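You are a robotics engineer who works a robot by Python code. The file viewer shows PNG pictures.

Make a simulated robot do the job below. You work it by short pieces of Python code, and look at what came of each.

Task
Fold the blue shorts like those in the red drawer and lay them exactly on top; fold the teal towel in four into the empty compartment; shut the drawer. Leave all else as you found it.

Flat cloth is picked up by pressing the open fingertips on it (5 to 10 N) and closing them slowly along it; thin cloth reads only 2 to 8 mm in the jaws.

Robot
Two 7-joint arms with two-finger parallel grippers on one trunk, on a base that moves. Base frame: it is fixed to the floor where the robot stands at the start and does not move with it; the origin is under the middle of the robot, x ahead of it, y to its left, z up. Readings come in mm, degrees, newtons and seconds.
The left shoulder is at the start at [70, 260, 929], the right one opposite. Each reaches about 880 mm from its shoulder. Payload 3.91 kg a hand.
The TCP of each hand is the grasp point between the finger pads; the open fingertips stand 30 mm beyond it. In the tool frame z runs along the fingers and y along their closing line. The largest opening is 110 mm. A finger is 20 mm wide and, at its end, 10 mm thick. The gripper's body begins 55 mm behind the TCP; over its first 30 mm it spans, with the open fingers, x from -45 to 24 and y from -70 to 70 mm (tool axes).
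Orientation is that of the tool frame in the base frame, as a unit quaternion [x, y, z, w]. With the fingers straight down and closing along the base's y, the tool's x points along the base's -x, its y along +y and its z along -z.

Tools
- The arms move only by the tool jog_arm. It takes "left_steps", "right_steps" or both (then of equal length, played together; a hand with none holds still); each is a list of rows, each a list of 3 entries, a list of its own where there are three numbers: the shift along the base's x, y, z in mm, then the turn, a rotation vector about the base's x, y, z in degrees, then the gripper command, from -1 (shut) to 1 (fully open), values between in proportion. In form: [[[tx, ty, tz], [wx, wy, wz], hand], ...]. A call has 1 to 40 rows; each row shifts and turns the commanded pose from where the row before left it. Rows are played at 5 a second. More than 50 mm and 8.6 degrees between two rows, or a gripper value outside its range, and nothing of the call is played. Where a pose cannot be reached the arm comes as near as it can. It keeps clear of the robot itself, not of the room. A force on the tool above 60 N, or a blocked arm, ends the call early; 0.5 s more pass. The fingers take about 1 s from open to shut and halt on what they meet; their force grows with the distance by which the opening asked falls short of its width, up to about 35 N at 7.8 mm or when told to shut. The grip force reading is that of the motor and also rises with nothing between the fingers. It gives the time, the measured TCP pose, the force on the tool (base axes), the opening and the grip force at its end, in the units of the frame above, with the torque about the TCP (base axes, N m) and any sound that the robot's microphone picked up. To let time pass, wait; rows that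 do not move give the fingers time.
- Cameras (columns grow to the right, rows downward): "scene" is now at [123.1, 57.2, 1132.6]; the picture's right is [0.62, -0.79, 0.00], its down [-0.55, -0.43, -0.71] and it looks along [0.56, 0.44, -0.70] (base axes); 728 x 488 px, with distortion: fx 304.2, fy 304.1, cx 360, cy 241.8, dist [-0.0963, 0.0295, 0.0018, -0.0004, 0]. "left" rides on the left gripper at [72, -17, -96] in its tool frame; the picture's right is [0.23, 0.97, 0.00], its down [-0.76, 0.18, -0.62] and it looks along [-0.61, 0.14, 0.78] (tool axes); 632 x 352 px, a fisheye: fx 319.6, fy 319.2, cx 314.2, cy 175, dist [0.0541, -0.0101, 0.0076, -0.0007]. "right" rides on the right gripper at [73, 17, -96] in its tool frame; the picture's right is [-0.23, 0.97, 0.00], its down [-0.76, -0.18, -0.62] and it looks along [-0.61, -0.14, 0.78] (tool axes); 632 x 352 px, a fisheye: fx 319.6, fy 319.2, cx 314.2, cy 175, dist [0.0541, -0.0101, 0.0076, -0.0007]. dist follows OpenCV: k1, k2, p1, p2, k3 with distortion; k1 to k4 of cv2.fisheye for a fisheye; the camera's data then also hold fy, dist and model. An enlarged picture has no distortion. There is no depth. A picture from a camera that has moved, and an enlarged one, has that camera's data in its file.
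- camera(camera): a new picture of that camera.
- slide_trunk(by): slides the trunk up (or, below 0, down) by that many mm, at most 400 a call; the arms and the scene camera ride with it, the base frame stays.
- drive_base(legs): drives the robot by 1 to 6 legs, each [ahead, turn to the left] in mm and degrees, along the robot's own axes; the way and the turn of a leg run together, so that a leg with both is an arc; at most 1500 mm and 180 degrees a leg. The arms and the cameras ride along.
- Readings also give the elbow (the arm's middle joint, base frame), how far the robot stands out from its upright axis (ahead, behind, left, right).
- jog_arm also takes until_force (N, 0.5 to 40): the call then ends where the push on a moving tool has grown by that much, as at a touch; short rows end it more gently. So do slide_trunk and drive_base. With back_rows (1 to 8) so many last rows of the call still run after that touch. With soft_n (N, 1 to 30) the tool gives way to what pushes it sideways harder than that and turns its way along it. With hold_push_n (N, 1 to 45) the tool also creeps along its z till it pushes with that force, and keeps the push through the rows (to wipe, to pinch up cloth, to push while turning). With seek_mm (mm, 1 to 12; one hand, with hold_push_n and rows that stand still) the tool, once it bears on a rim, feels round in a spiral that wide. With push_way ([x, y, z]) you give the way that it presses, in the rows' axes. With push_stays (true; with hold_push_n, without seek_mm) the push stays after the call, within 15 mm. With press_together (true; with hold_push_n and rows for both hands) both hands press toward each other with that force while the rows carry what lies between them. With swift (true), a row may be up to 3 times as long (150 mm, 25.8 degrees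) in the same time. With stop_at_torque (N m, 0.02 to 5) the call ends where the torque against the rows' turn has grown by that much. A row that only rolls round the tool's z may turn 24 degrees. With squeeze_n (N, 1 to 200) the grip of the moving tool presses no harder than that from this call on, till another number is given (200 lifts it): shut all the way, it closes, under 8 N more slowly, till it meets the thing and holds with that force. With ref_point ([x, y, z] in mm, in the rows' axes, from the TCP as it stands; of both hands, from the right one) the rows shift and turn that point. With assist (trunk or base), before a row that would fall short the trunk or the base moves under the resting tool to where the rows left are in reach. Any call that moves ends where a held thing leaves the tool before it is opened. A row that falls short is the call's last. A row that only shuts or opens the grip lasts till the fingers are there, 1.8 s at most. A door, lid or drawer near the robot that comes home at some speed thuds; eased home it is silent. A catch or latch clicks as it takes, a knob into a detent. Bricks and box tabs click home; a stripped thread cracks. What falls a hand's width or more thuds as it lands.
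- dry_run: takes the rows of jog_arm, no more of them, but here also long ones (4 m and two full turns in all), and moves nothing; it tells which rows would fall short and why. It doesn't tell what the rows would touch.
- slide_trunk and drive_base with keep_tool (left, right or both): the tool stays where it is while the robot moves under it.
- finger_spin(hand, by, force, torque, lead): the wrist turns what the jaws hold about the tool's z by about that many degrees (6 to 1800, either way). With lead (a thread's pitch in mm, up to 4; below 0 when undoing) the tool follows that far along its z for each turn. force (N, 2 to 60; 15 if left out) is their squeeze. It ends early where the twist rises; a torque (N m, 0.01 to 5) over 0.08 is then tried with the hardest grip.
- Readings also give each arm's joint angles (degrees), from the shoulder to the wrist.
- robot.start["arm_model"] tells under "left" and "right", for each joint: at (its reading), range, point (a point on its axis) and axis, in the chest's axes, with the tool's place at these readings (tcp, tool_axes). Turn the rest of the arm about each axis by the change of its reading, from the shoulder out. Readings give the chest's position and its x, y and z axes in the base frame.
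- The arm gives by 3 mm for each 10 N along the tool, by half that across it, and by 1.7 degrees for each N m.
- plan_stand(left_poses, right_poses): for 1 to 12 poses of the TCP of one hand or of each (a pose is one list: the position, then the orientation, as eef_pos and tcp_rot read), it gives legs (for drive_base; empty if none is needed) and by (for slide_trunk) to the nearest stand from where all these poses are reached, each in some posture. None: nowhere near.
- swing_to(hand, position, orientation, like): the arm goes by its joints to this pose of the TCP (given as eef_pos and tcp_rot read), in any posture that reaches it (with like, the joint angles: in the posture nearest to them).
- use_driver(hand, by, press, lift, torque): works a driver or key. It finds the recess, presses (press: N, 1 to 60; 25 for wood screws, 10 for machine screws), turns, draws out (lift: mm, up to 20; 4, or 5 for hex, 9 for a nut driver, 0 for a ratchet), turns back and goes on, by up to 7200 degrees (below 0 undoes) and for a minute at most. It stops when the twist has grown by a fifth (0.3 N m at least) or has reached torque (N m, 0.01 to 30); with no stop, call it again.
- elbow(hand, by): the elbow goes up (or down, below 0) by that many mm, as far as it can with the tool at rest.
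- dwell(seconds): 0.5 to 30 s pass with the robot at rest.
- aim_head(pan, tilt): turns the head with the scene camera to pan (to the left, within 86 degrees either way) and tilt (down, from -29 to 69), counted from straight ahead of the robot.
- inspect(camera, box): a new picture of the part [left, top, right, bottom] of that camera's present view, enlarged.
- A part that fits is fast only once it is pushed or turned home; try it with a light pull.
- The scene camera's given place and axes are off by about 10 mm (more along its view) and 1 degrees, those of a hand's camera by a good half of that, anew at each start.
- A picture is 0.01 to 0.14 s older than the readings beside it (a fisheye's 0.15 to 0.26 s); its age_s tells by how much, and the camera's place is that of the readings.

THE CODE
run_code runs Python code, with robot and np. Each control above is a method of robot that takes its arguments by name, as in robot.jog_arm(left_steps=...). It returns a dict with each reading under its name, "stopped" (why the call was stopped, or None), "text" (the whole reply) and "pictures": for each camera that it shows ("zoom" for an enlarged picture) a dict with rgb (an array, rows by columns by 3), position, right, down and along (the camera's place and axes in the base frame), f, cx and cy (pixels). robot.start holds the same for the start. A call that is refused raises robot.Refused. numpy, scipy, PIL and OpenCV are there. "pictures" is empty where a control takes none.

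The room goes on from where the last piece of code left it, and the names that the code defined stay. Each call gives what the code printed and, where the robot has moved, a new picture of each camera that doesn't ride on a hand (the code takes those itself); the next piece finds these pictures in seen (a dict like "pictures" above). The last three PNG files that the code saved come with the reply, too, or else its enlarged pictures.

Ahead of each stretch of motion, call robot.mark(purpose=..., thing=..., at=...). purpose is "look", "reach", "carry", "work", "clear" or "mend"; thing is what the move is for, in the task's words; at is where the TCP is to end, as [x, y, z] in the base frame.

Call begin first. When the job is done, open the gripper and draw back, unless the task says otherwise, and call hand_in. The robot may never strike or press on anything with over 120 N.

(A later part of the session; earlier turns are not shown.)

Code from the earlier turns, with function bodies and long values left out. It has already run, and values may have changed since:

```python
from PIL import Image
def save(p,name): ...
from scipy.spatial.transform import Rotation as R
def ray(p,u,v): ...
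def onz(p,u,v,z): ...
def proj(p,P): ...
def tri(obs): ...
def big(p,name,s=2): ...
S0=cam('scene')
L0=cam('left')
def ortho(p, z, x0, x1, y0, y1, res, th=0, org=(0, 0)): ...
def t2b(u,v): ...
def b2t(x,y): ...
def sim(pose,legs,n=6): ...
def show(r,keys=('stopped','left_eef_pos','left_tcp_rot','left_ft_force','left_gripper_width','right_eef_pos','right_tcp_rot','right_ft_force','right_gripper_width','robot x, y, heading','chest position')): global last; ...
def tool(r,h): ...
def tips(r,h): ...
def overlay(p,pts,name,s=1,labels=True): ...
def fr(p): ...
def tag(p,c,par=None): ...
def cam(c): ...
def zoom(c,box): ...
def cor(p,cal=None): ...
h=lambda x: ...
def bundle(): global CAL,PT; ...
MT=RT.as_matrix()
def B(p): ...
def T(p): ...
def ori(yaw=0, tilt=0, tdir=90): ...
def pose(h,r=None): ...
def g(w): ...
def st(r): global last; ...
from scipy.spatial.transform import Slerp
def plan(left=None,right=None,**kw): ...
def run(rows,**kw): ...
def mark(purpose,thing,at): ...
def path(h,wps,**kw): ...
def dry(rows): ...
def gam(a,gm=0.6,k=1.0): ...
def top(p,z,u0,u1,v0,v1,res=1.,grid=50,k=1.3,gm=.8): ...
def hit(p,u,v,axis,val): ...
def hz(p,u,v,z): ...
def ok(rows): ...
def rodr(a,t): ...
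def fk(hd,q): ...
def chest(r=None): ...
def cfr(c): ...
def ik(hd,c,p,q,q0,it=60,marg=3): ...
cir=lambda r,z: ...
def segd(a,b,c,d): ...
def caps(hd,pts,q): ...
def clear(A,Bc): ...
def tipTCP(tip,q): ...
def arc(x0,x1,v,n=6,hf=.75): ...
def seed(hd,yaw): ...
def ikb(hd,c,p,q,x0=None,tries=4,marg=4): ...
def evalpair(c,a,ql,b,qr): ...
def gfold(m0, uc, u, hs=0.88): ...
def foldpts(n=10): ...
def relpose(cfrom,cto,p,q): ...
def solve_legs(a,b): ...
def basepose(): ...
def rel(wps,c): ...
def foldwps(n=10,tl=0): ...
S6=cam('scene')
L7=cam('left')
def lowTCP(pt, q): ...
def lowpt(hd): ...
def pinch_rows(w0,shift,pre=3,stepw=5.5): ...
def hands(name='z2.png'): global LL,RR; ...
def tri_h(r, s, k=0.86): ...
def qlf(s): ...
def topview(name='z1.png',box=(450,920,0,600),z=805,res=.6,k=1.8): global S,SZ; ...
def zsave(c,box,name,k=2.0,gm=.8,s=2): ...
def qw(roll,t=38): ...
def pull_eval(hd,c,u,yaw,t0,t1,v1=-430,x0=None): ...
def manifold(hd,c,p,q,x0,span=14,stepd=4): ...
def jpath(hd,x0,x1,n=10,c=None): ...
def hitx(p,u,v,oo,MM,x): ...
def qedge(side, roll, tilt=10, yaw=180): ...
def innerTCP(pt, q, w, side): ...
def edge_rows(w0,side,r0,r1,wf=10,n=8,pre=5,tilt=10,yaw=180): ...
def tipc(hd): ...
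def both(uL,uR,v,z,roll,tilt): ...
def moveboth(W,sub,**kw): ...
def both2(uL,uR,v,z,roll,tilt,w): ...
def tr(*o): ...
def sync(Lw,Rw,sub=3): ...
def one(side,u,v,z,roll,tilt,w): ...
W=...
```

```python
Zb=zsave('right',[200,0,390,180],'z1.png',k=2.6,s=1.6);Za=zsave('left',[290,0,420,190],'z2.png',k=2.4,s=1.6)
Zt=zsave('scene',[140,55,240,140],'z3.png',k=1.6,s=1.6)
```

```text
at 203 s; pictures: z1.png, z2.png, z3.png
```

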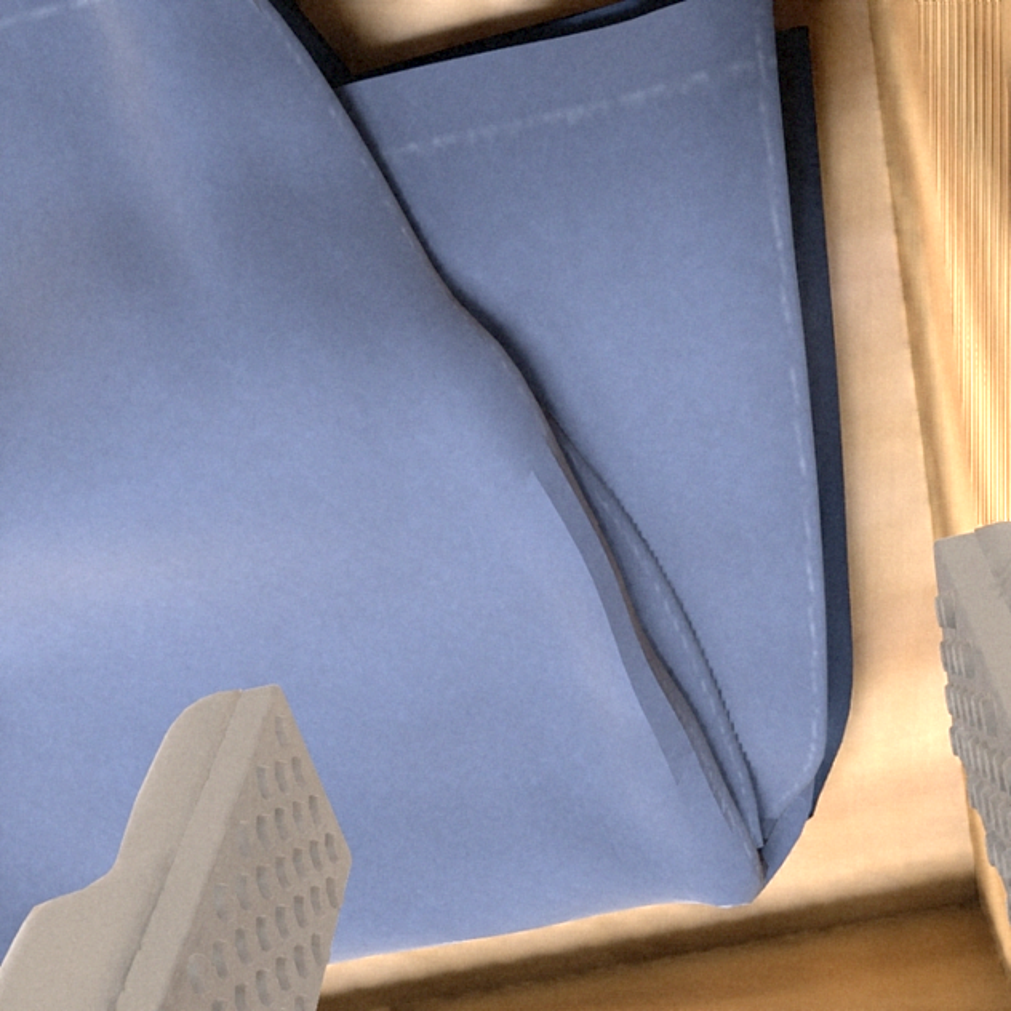

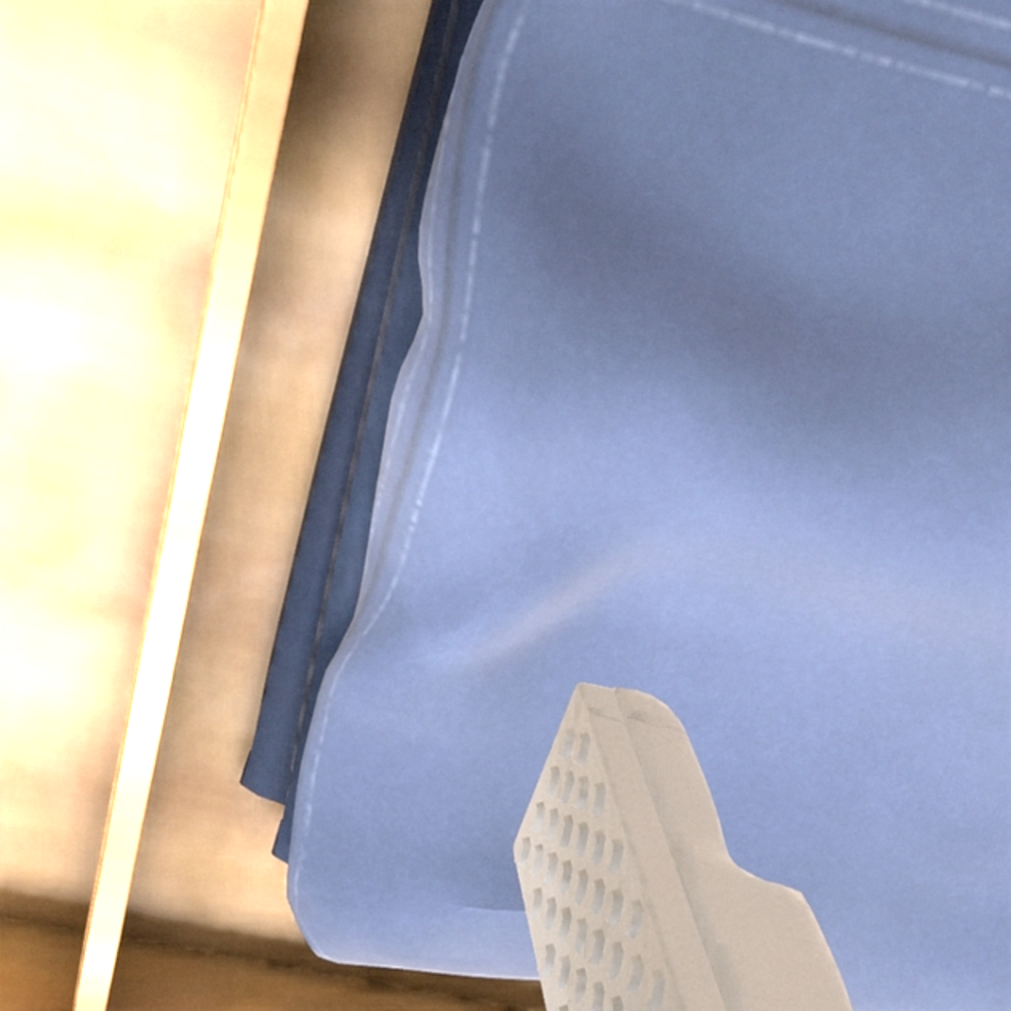

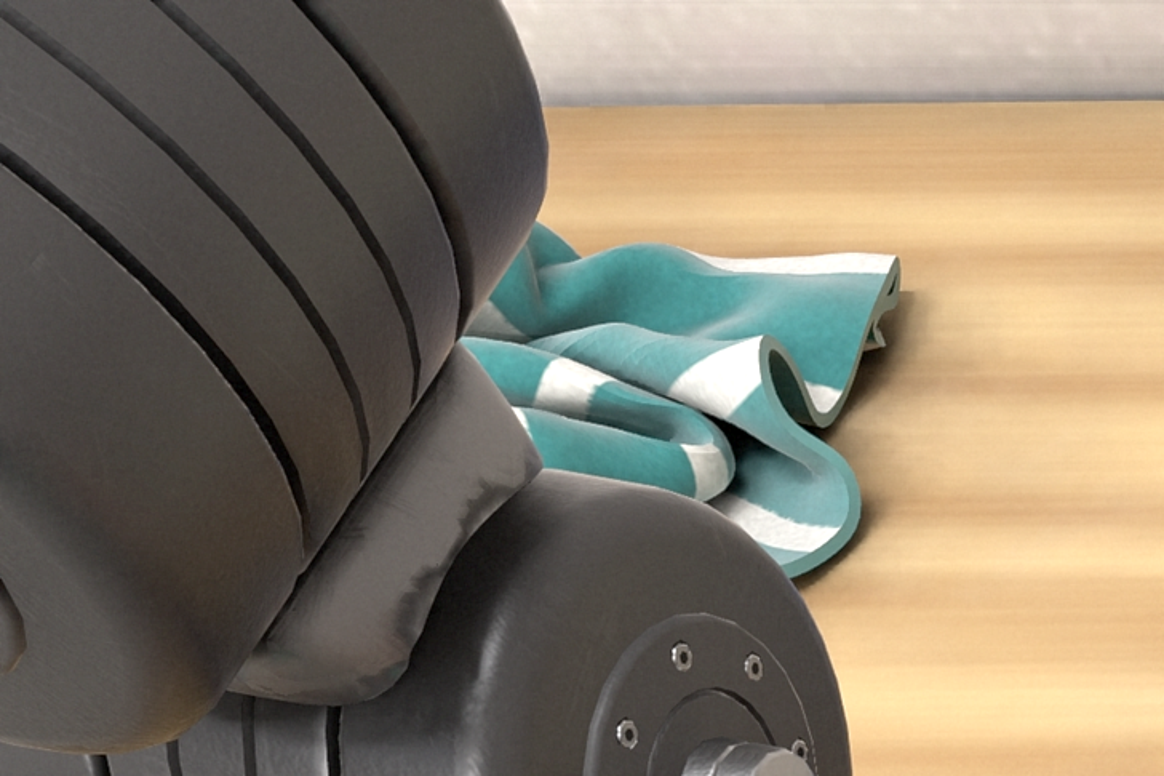

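```python
def colclear(start,legs):
    m=1e9;mb=1e9
    for x,y,hd in sim(start,legs,12):
        c,s=np.cos(np.radians(hd)),np.sin(np.radians(hd))
        for a in np.linspace(-206,-50,5):
            for b in np.linspace(-118,118,7):
                u,v=x+c*a-s*b,y+s*a+c*b
                d1=np.hypot(max(345-u,0,u-522),max(-410-v,0));d2=np.hypot(max(55-u,0,u-812),max(-365-v,0))
                m=min(m,d1,d2);mb=min(mb,875-u)
    return round(m),round(mb)
st0=basepose();print(st0)
for back in(60,120,180):
    s1=sim(st0,[[-back,0]])[-1]
    lg=[[-back,0]]+solve_legs(s1,(390,-418,90));print(np.round(lg).tolist(),colclear(st0,lg))
```

```text
(np.float64(629.4325380181392), np.float64(-563.871191039269), 89.65)
[[-60.0, 0.0], [179.0, 99.0], [179.0, -99.0]] (8, 47)
[[-120.0, 0.0], [196.0, 84.0], [196.0, -84.0]] (57, 55)
[[-180.0, 0.0], [216.0, 73.0], [216.0, -73.0]] (58, 63)
at 203 s; pictures: none, as the robot has not moved
```

```python
s1=sim(st0,[[-130,0]])[-1];lg=[[-130,0]]+solve_legs(s1,(385,-420,90));print(lg,colclear(st0,lg))
mark('reach','teal towel',[220,250,900])
r=robot.drive_base(legs=lg);st(r)
robot.aim_head(pan=14,tilt=38)
S=cam('scene');q=proj(cor(S),[B([u,v,z]) for u in(0,290) for v in(210,500) for z in(800,860)]);lo=q.min(0);hi=q.max(0)
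Zt=zsave('scene',[lo[0],lo[1],hi[0],hi[1]],'z1.png',k=1.5,s=2)
Image.fromarray(np.hstack([top(S6,825,-20,300,190,510,0.45,k=1.6),top(S0,825,-20,300,190,510,0.45,k=1.6)])).save('z2.png')
a=gam(L0['rgb'][20:270,470:632],.8,1.6);b=gam(L7['rgb'][50:300,0:180],.8,1.6)
Image.fromarray(np.hstack([a,b])).resize((342*4,1000),Image.BICUBIC).save('z3.png')
```

```text
[[-130, 0], [200.63420302275608, 83.83862843960094], [200.63420302275608, -83.48862843960303]] (60, 56)
t 211.7 stopped None base [ 388.1 -423.4] 88.9 chest z 1121.6
  left [205.4   2.3 909.6] z [0.0, 0.14, -0.99] y [1.0, -0.02, 0.0] F [-0.   0.2 -0.7] w 56.0 gf 0.1 J [116, 27, -114, 134, -68, 1, 14]
  right [504.7  -4.  908.7] z [0.0, 0.13, -0.99] y [1.0, -0.02, 0.0] F [-0.1  0.1 -0.2] w 56.2 gf 0.1 J [113, 14, -109, 128, -69, 3, 22]
   ['stops so far: 1, the hardest at 76 N']
at 213 s; pictures: scene, z1.png, z2.png, z3.png
```

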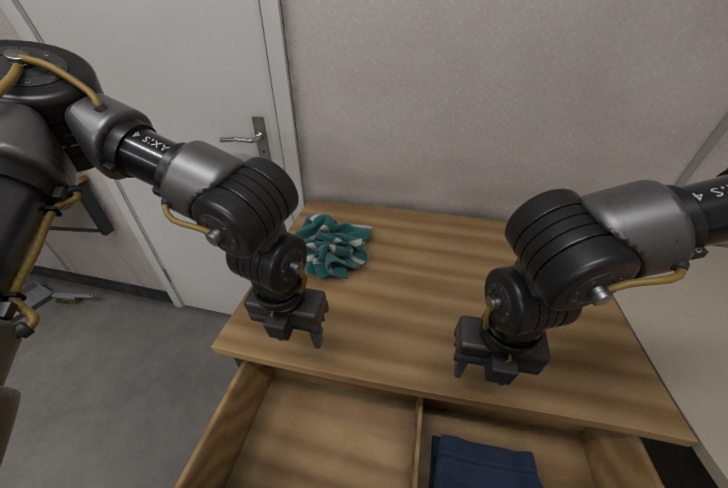

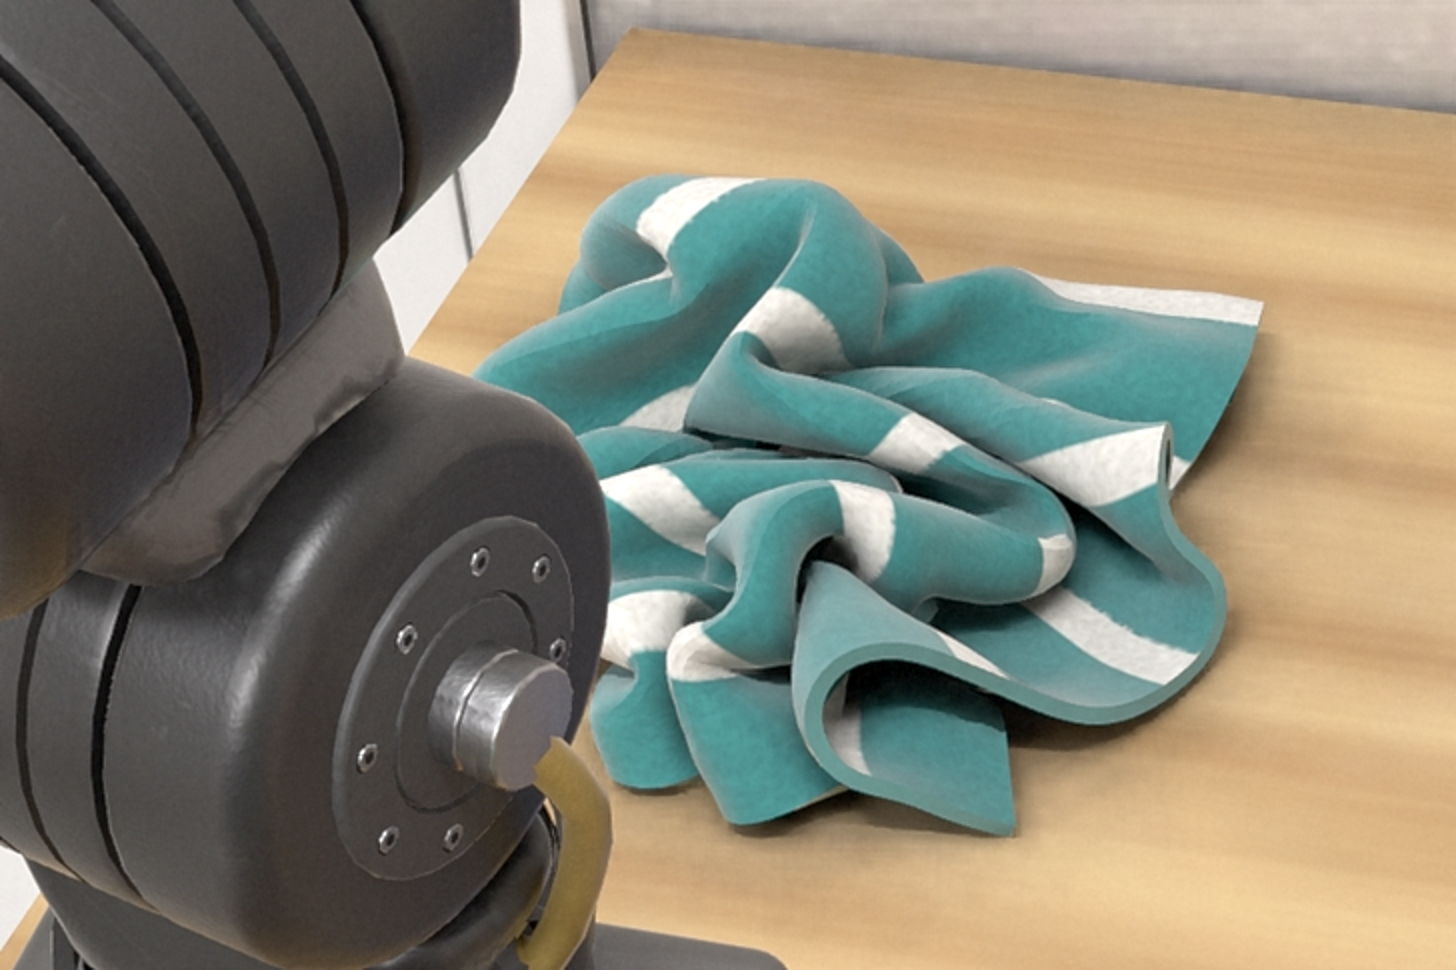

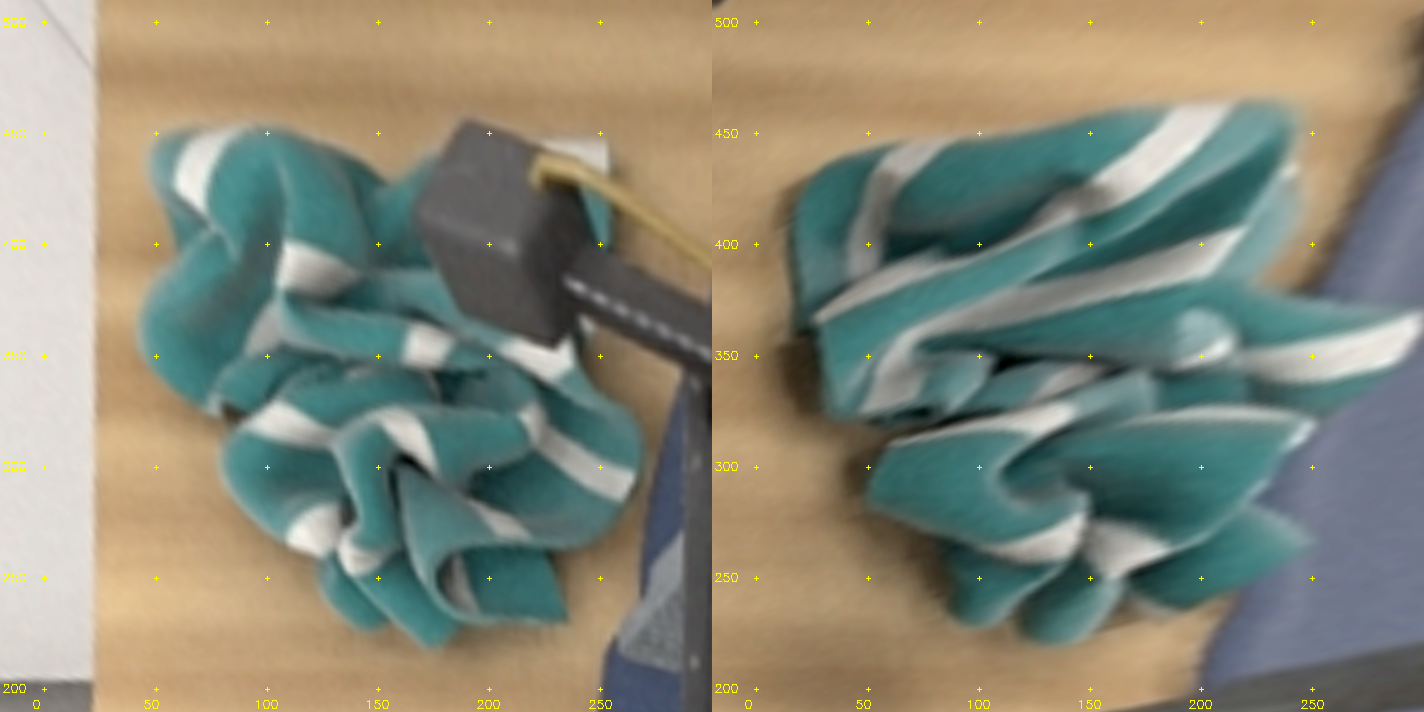

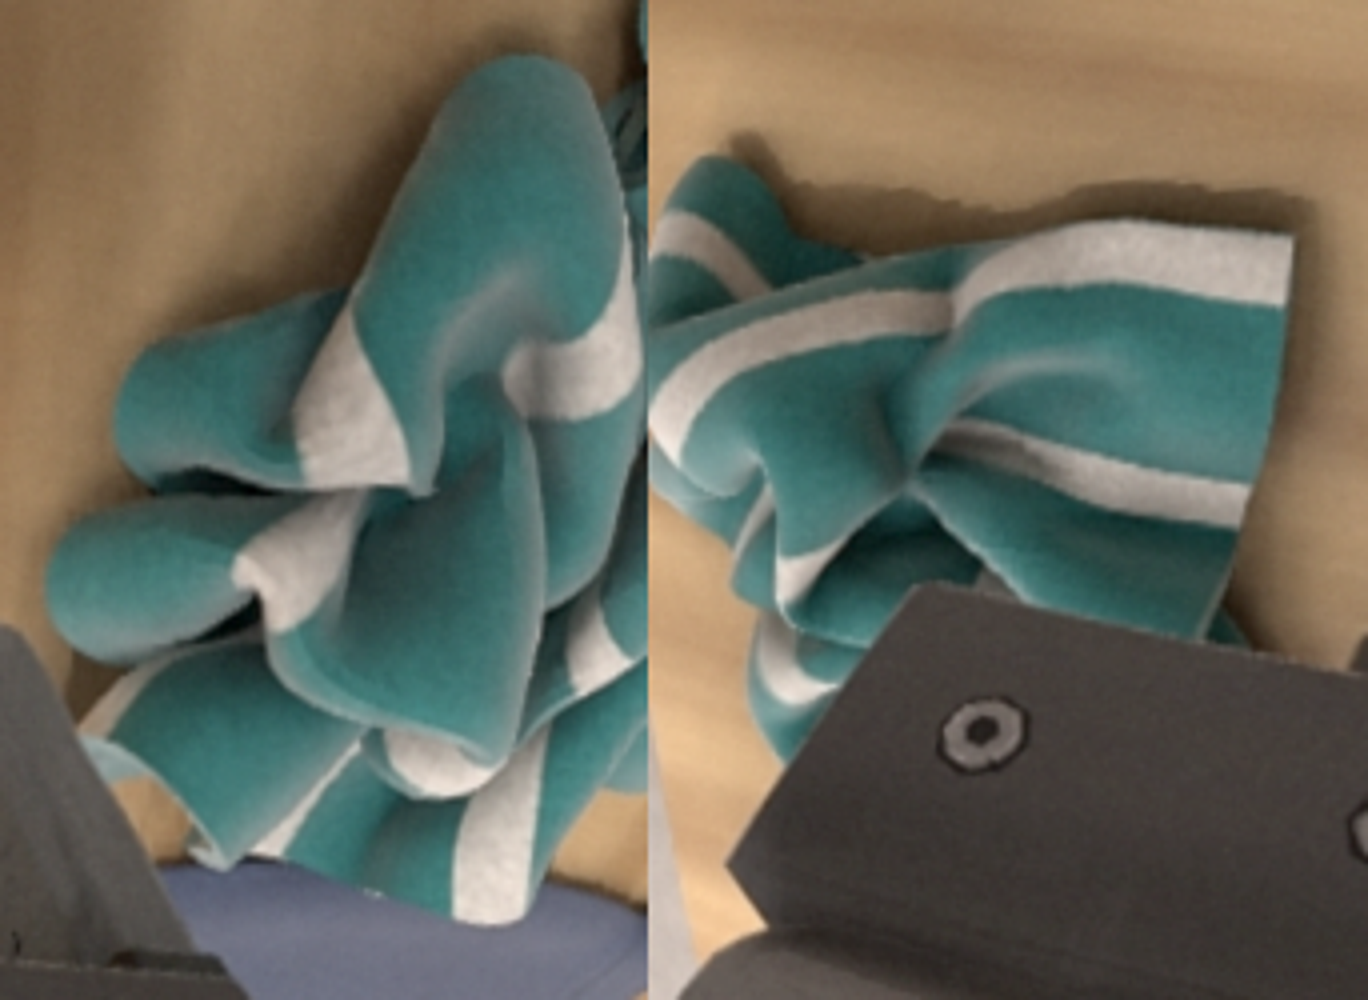

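```python
qT=ori(180,18)
rows=plan(left=[(tipTCP([205,235,930],qT),qT,g(40))])
if ok(rows):
    mark('reach','teal towel',[215,245,832]);run(rows)
    LL=cam('left');Image.fromarray(gam(LL['rgb'],.8,1.5)).resize((1264,704),Image.BICUBIC).save('l.png')
    S=cam('scene');q=proj(cor(S),[B([u,v,z]) for u in(0,290) for v in(210,500) for z in(800,860)]);lo=q.min(0);hi=q.max(0)
    Zt2=zsave('scene',[lo[0],lo[1],hi[0],hi[1]],'z1.png',k=1.5,s=2)
    Za=zsave('left',[100,0,400,200],'z2.png',k=1.5,s=2)
```

```text
6 rows: every row is in reach
t 214.8 stopped None base [ 388.1 -423.4] 88.9 chest z 1120.6
  left [204.5 226.3 958.6] z [-0.0, 0.31, -0.95] y [1.0, 0.0, -0.0] F [-0.4  0.4 -1.3] w 39.0 gf 0.1 J [115, 20, -118, 87, -65, 8, -22]
  right [504.7  -4.  908.8] z [0.0, 0.13, -0.99] y [1.0, -0.02, 0.0] F [ 0.1  0.2 -0.2] w 56.2 gf 0.1 J [114, 14, -109, 128, -69, 3, 22]
   ["left joints allow a turn about the tool's z of: [160.0, -200.0]", 'stops so far: 1, the hardest at 76 N']
at 215 s; pictures: scene, l.png, z1.png, z2.png
```

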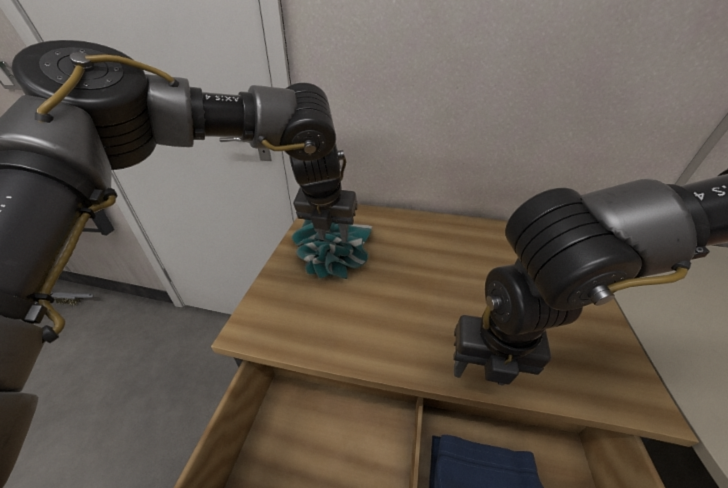

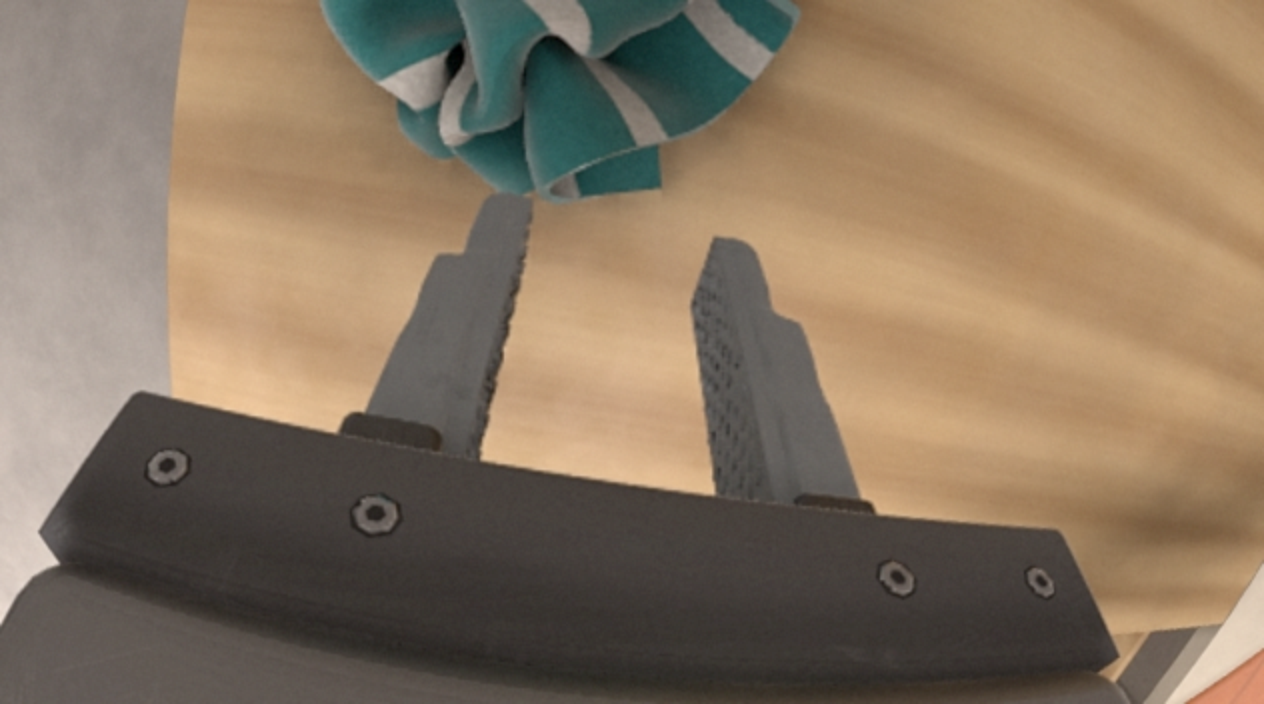

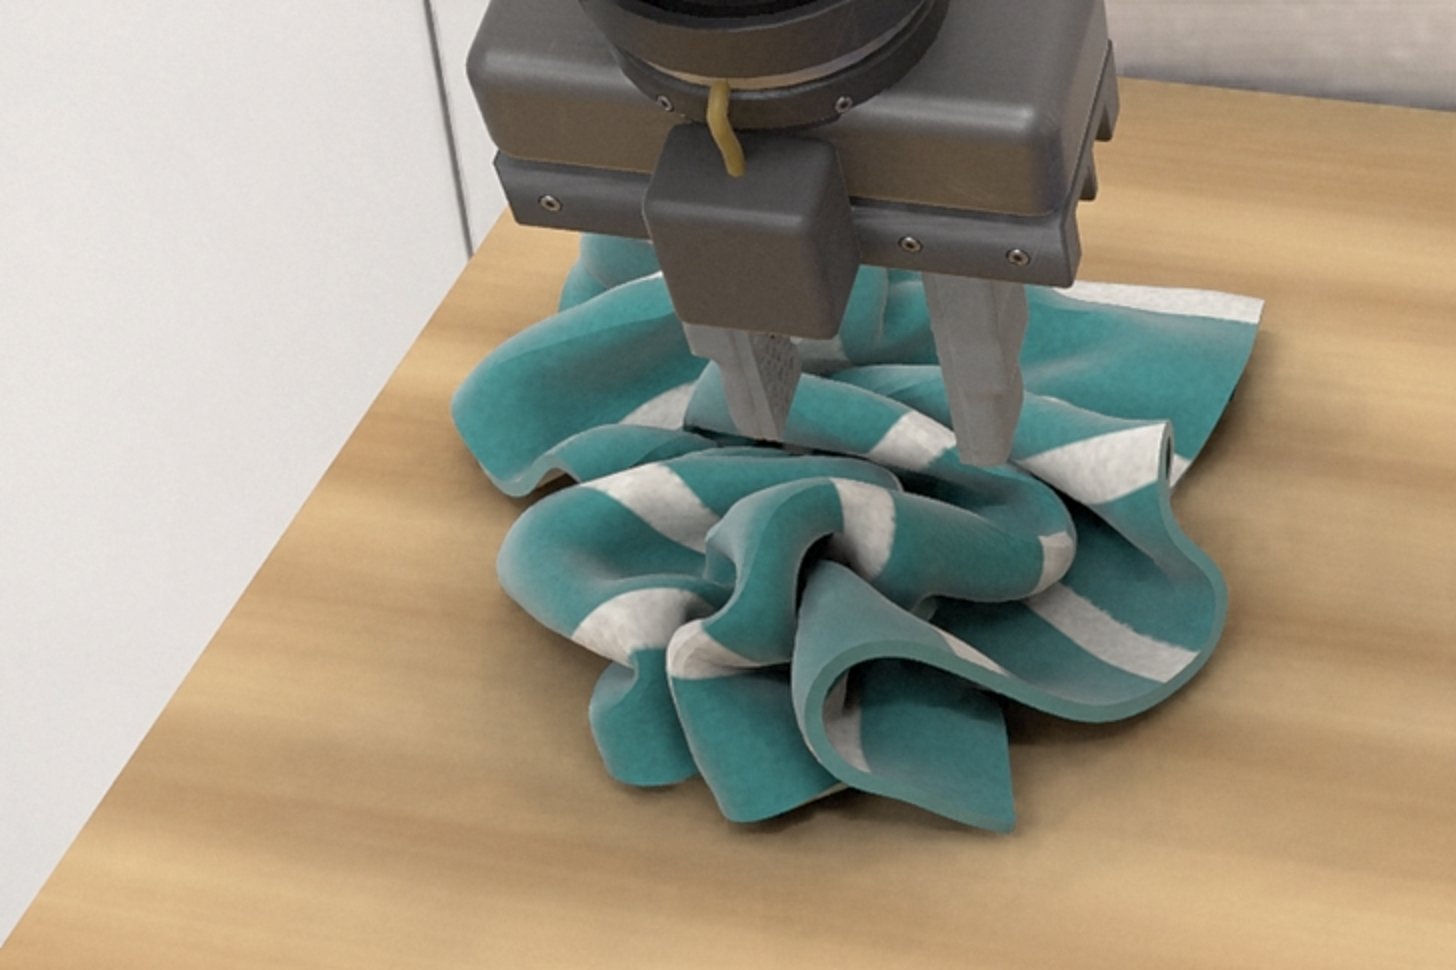

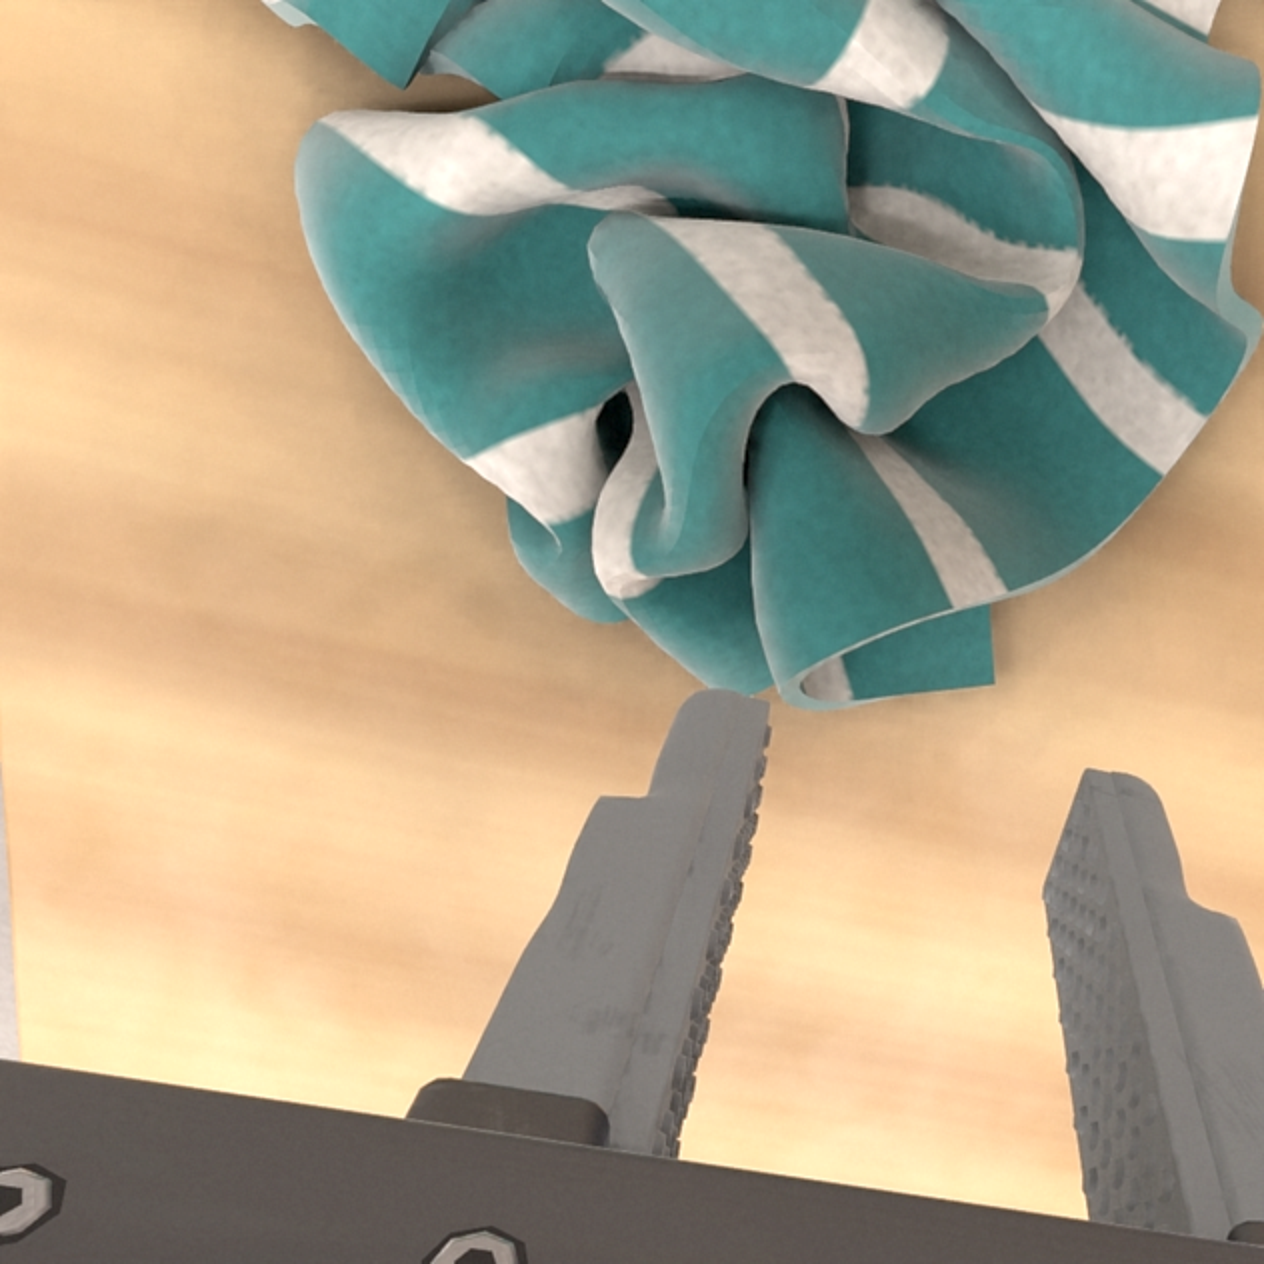

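```python
print('A',tr((Za,994,684),(Zt2,1014,826)))
print('stripe1 edge',tr((Za,853,698),(Zt2,868,772)))
print('stripe2 edge',tr((Za,1006,591),(Zt2,1005,678)),tr((Za,953,609),(Zt2,950,655)))
print('stripe3 edge',tr((Za,1163,474),(Zt2,1170,685)),tr((Za,1206,416),(Zt2,1198,654)))
print('arch',tr((Za,800,680),(Zt2,818,700)))
print('AD edge',hz(Za,h(991),h(607),806),hz(Zt2,h(1003),h(702),806))
print('left thing',tr((Za,404,87),(Zt2,520,492)))
Image.fromarray(top(Za,808,130,290,200,340,0.16,grid=20,k=1.5)).save('z1.png')
```

```text
A (array([228.7, 241.8, 803.8]), array([1.2, 1.2]))
stripe1 edge (array([195.8, 233.9, 822.9]), array([1.4, 1.4]))
stripe2 edge (array([222.4, 262.8, 832.4]), array([1.3, 1.3])) (array([211.1, 257.2, 842.8]), array([1.7, 1.7]))
stripe3 edge (array([255.5, 294.7, 807.2]), array([0.2, 0.2])) (array([260.8, 307.6, 807.7]), array([0.9, 0.9]))
arch (array([184. , 237.3, 840.9]), array([1.6, 1.6]))
AD edge [224.7 259.1 806. ] [215.  281.2 806. ]
left thing (array([ 83.1, 323.5, 816.5]), array([11.6, 11.6]))
at 215 s; pictures: z1.png
```

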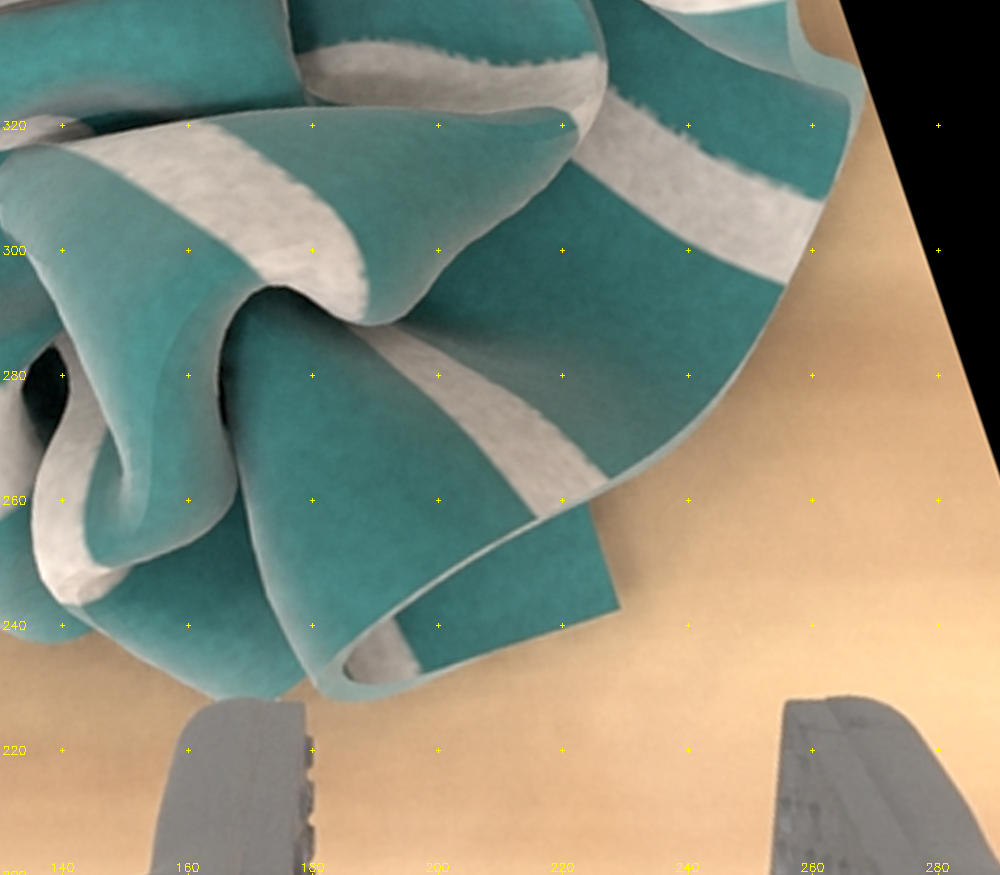

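```python
def qg(side,roll,tilt,psi,yaw=180): return R.from_euler('z',psi,degrees=True)*qedge(side,roll,tilt,yaw)
def innerLow(pt,w,side,roll,tilt,psi,yaw=180):
    # TCP for which the lowest corner of the inner pad is at pt
    q0=qedge(side,roll,tilt,yaw);M=q0.as_matrix();sy=-side*np.sign(M[0,1]);sx=-np.sign(M[2,0]) if abs(tilt)>3 else 0
    off=30*M[:,2]+sy*w/2*M[:,1]+sx*10*M[:,0]
    Z=R.from_euler('z',psi,degrees=True);return np.array(pt,float)-Z.apply(off),Z*q0
def edge_rows2(w0,side,r0,r1,tilt,psi,wf=8,n=8,pre=5,yaw=180):
    rows=[[[0,0,0],[0,0,0],g(w0)]]*pre;pp=None
    for i in range(n+1):
        w=w0*(1-i/n);p,q=innerLow([0,0,0],max(w,wf),side,r0+(r1-r0)*(i/n)**1.5,tilt,psi,yaw)
        if pp is not None: rows.append([(MT@(p-pp)).tolist(),(MT@(q*qq.inv()).as_rotvec(degrees=True)).tolist(),g(w)])
        pp,qq=p,q
    return rows+[[[0,0,0],[0,0,0],-1]]
p1,q1=innerLow([201,244,814],38,1,4,32,14);z1=q1.as_matrix()[:,2]
rows=plan(left=[(p1-55*z1,q1,g(38)),(p1,q1)],step=28)
if ok(rows):
    run(rows);LL=cam('left')
    r=run({'left_steps':edge_rows2(38,1,4,9,32,14,pre=6)},hold_push_n=7,push_way=[0,0,-1]);print(lowpt('left'))
    Image.fromarray(gam(np.vstack([LL['rgb'],cam('left')['rgb']]),.8,1.5)).resize((948,1056),Image.BICUBIC).save('z2.png')
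    zsave('scene',[lo[0],lo[1],hi[0]+20,hi[1]+10],'z1.png',k=1.5,s=1.6)
```

```text
6 rows: every row is in reach
t 216.7 stopped None base [ 388.1 -423.4] 88.9 chest z 1120.6
  left [223.4 241.4 843. ] z [-0.18, 0.5, -0.85] y [0.97, 0.24, -0.07] F [-0.4  0.4 -2. ] w 36.0 gf 0.1 J [102, 11, -123, 86, -64, -18, -1]
  right [504.7  -4.  908.6] z [0.0, 0.13, -0.99] y [1.0, -0.02, 0.0] F [-0.1  0.1 -0.1] w 56.2 gf 0.0 J [114, 14, -109, 128, -69, 3, 22]
   ["left joints allow a turn about the tool's z of: [180.0, -180.0]", 'stops so far: 1, the hardest at 76 N']
t 220.0 stopped None base [ 388.1 -423.4] 88.9 chest z 1120.7
  left [212.6 238.5 832.5] z [-0.25, 0.5, -0.83] y [0.96, 0.23, -0.15] F [0.1 0.7 7.6] w 3.2 gf 35.4 J [101, 10, -125, 85, -66, -19, -2]
  right [504.9  -5.  909.2] z [0.0, 0.13, -0.99] y [1.0, -0.02, -0.0] F [0.  0.1 0. ] w 56.2 gf 0.0 J [114, 14, -109, 128, -69, 3, 22]
   ["left joints allow a turn about the tool's z of: [180.0, -180.0]", 'stops so far: 1, the hardest at 76 N']
[206.2 245.  802.2]
at 220 s; pictures: scene, z2.png, z1.png
```

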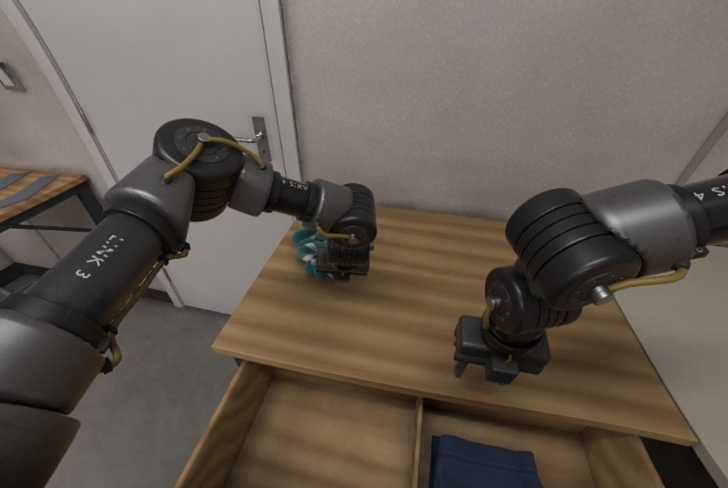

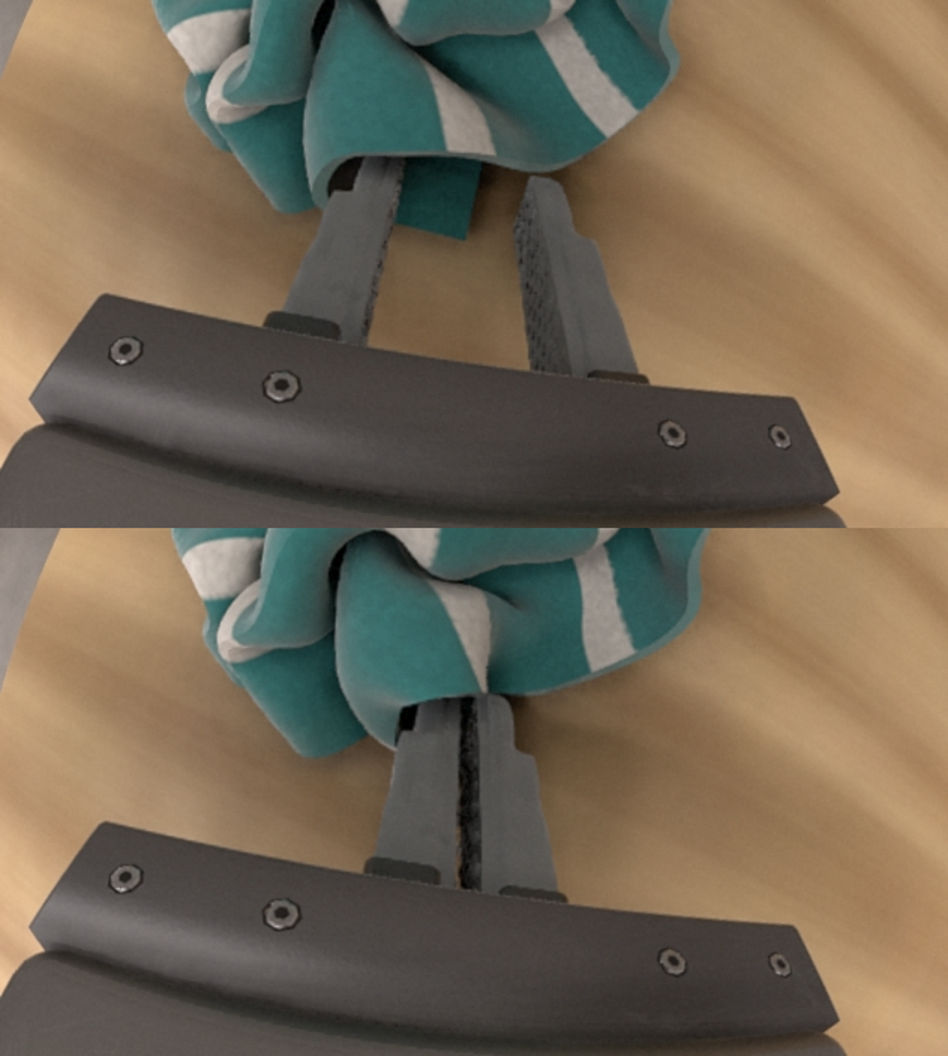

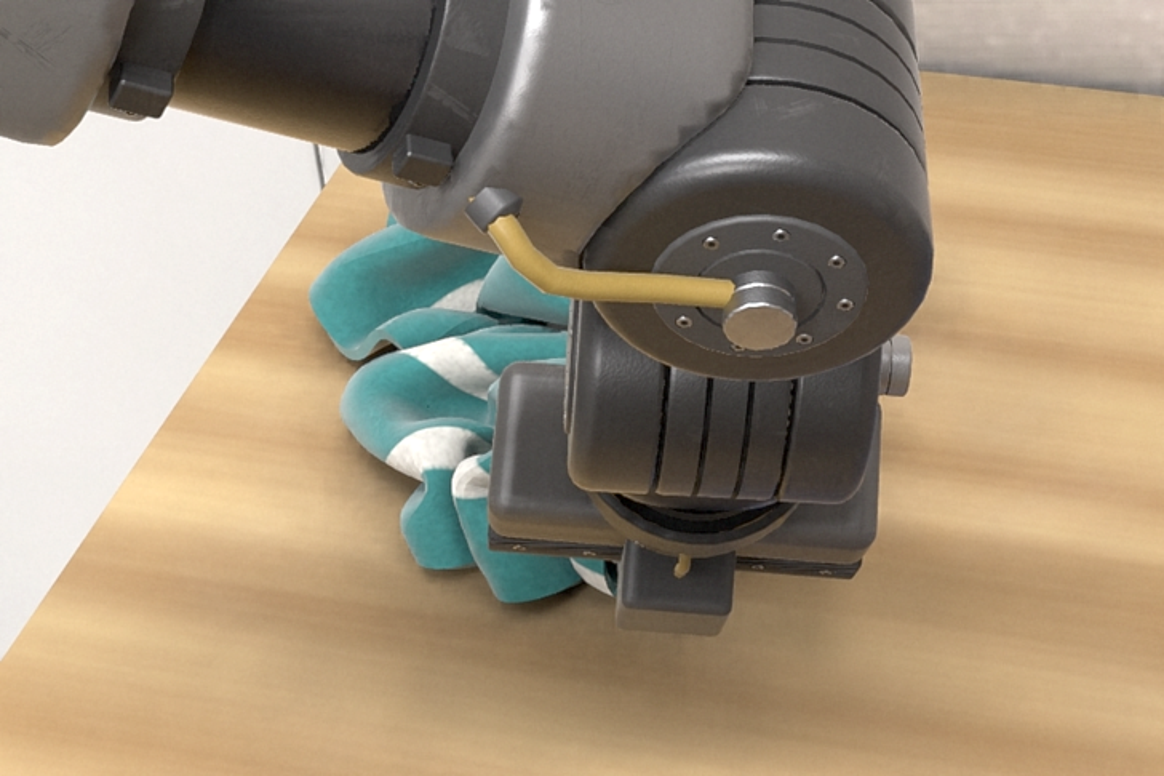

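```python
def qLh(psi,fw,t=32): return R.from_euler('x',fw,degrees=True)*R.from_euler('z',psi,degrees=True)*ori(180,t)
p,q=pose('left')
Lw=[(tipTCP([245,205,822],q),q,-1),(tipTCP([290,170,900],qLh(-10,0)),qLh(-10,0),-1),(tipTCP([310,150,1020],qLh(-50,15)),qLh(-50,15),-1),(tipTCP([300,130,1130],qLh(-90,35)),qLh(-90,35),-1)]
qr=ori(-90,35,160)
pR,qR0=pose('right');sl=Slerp([0,1],R.concatenate([qR0,qr]))
Rw=[(pR+(np.array([690,20,930])-pR)*s,sl(s),g(50)) for s in(.2,.5,.8,1)]
rows=sync(Lw,Rw,[3,4,5,5])
if ok(rows):
    mark('work','teal towel',[290,115,1290]);run(rows)
    r=robot.slide_trunk(by=150);st(r)
    robot.aim_head(pan=0,tilt=35)
    hands();big(cam('scene'),'s.png')
```

```text
19 rows: every row is in reach
t 224.2 stopped None base [ 388.1 -423.4] 88.9 chest z 1121.3
  left [ 283.1  114.  1147. ] z [0.52, 0.49, -0.69] y [0.01, -0.82, -0.58] F [ 0.1  0.7 -2.9] w 2.8 gf 35.2 J [131, 38, -103, 119, -49, 4, -98]
  right [689.6  20.8 929.8] z [-0.54, 0.2, -0.82] y [0.06, 0.98, 0.2] F [-0.4 -0.1  0. ] w 49.2 gf 0.0 J [106, 69, -104, 126, -53, 12, -120]
   ["left joints allow a turn about the tool's z of: [70.0, -270.0]", "right joints allow a turn about the tool's z of: [290.0, -50.0]", 'stops so far: 1, the hardest at 76 N']
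t 226.7 stopped None base [ 388.1 -423.4] 88.9 chest z 1272.0
  left [ 282.9  114.9 1295.3] z [0.52, 0.5, -0.69] y [0.01, -0.82, -0.58] F [ 0.1  0.7 -2.9] w 2.8 gf 35.2 J [131, 38, -104, 119, -48, 4, -98]
  right [ 690.1   21.5 1079.1] z [-0.53, 0.2, -0.82] y [0.06, 0.98, 0.2] F [-0.3  0.   0. ] w 49.2 gf 0.0 J [107, 69, -106, 126, -52, 12, -120]
   ['stops so far: 1, the hardest at 76 N']
at 229 s; pictures: scene, z2.png, s.png
```

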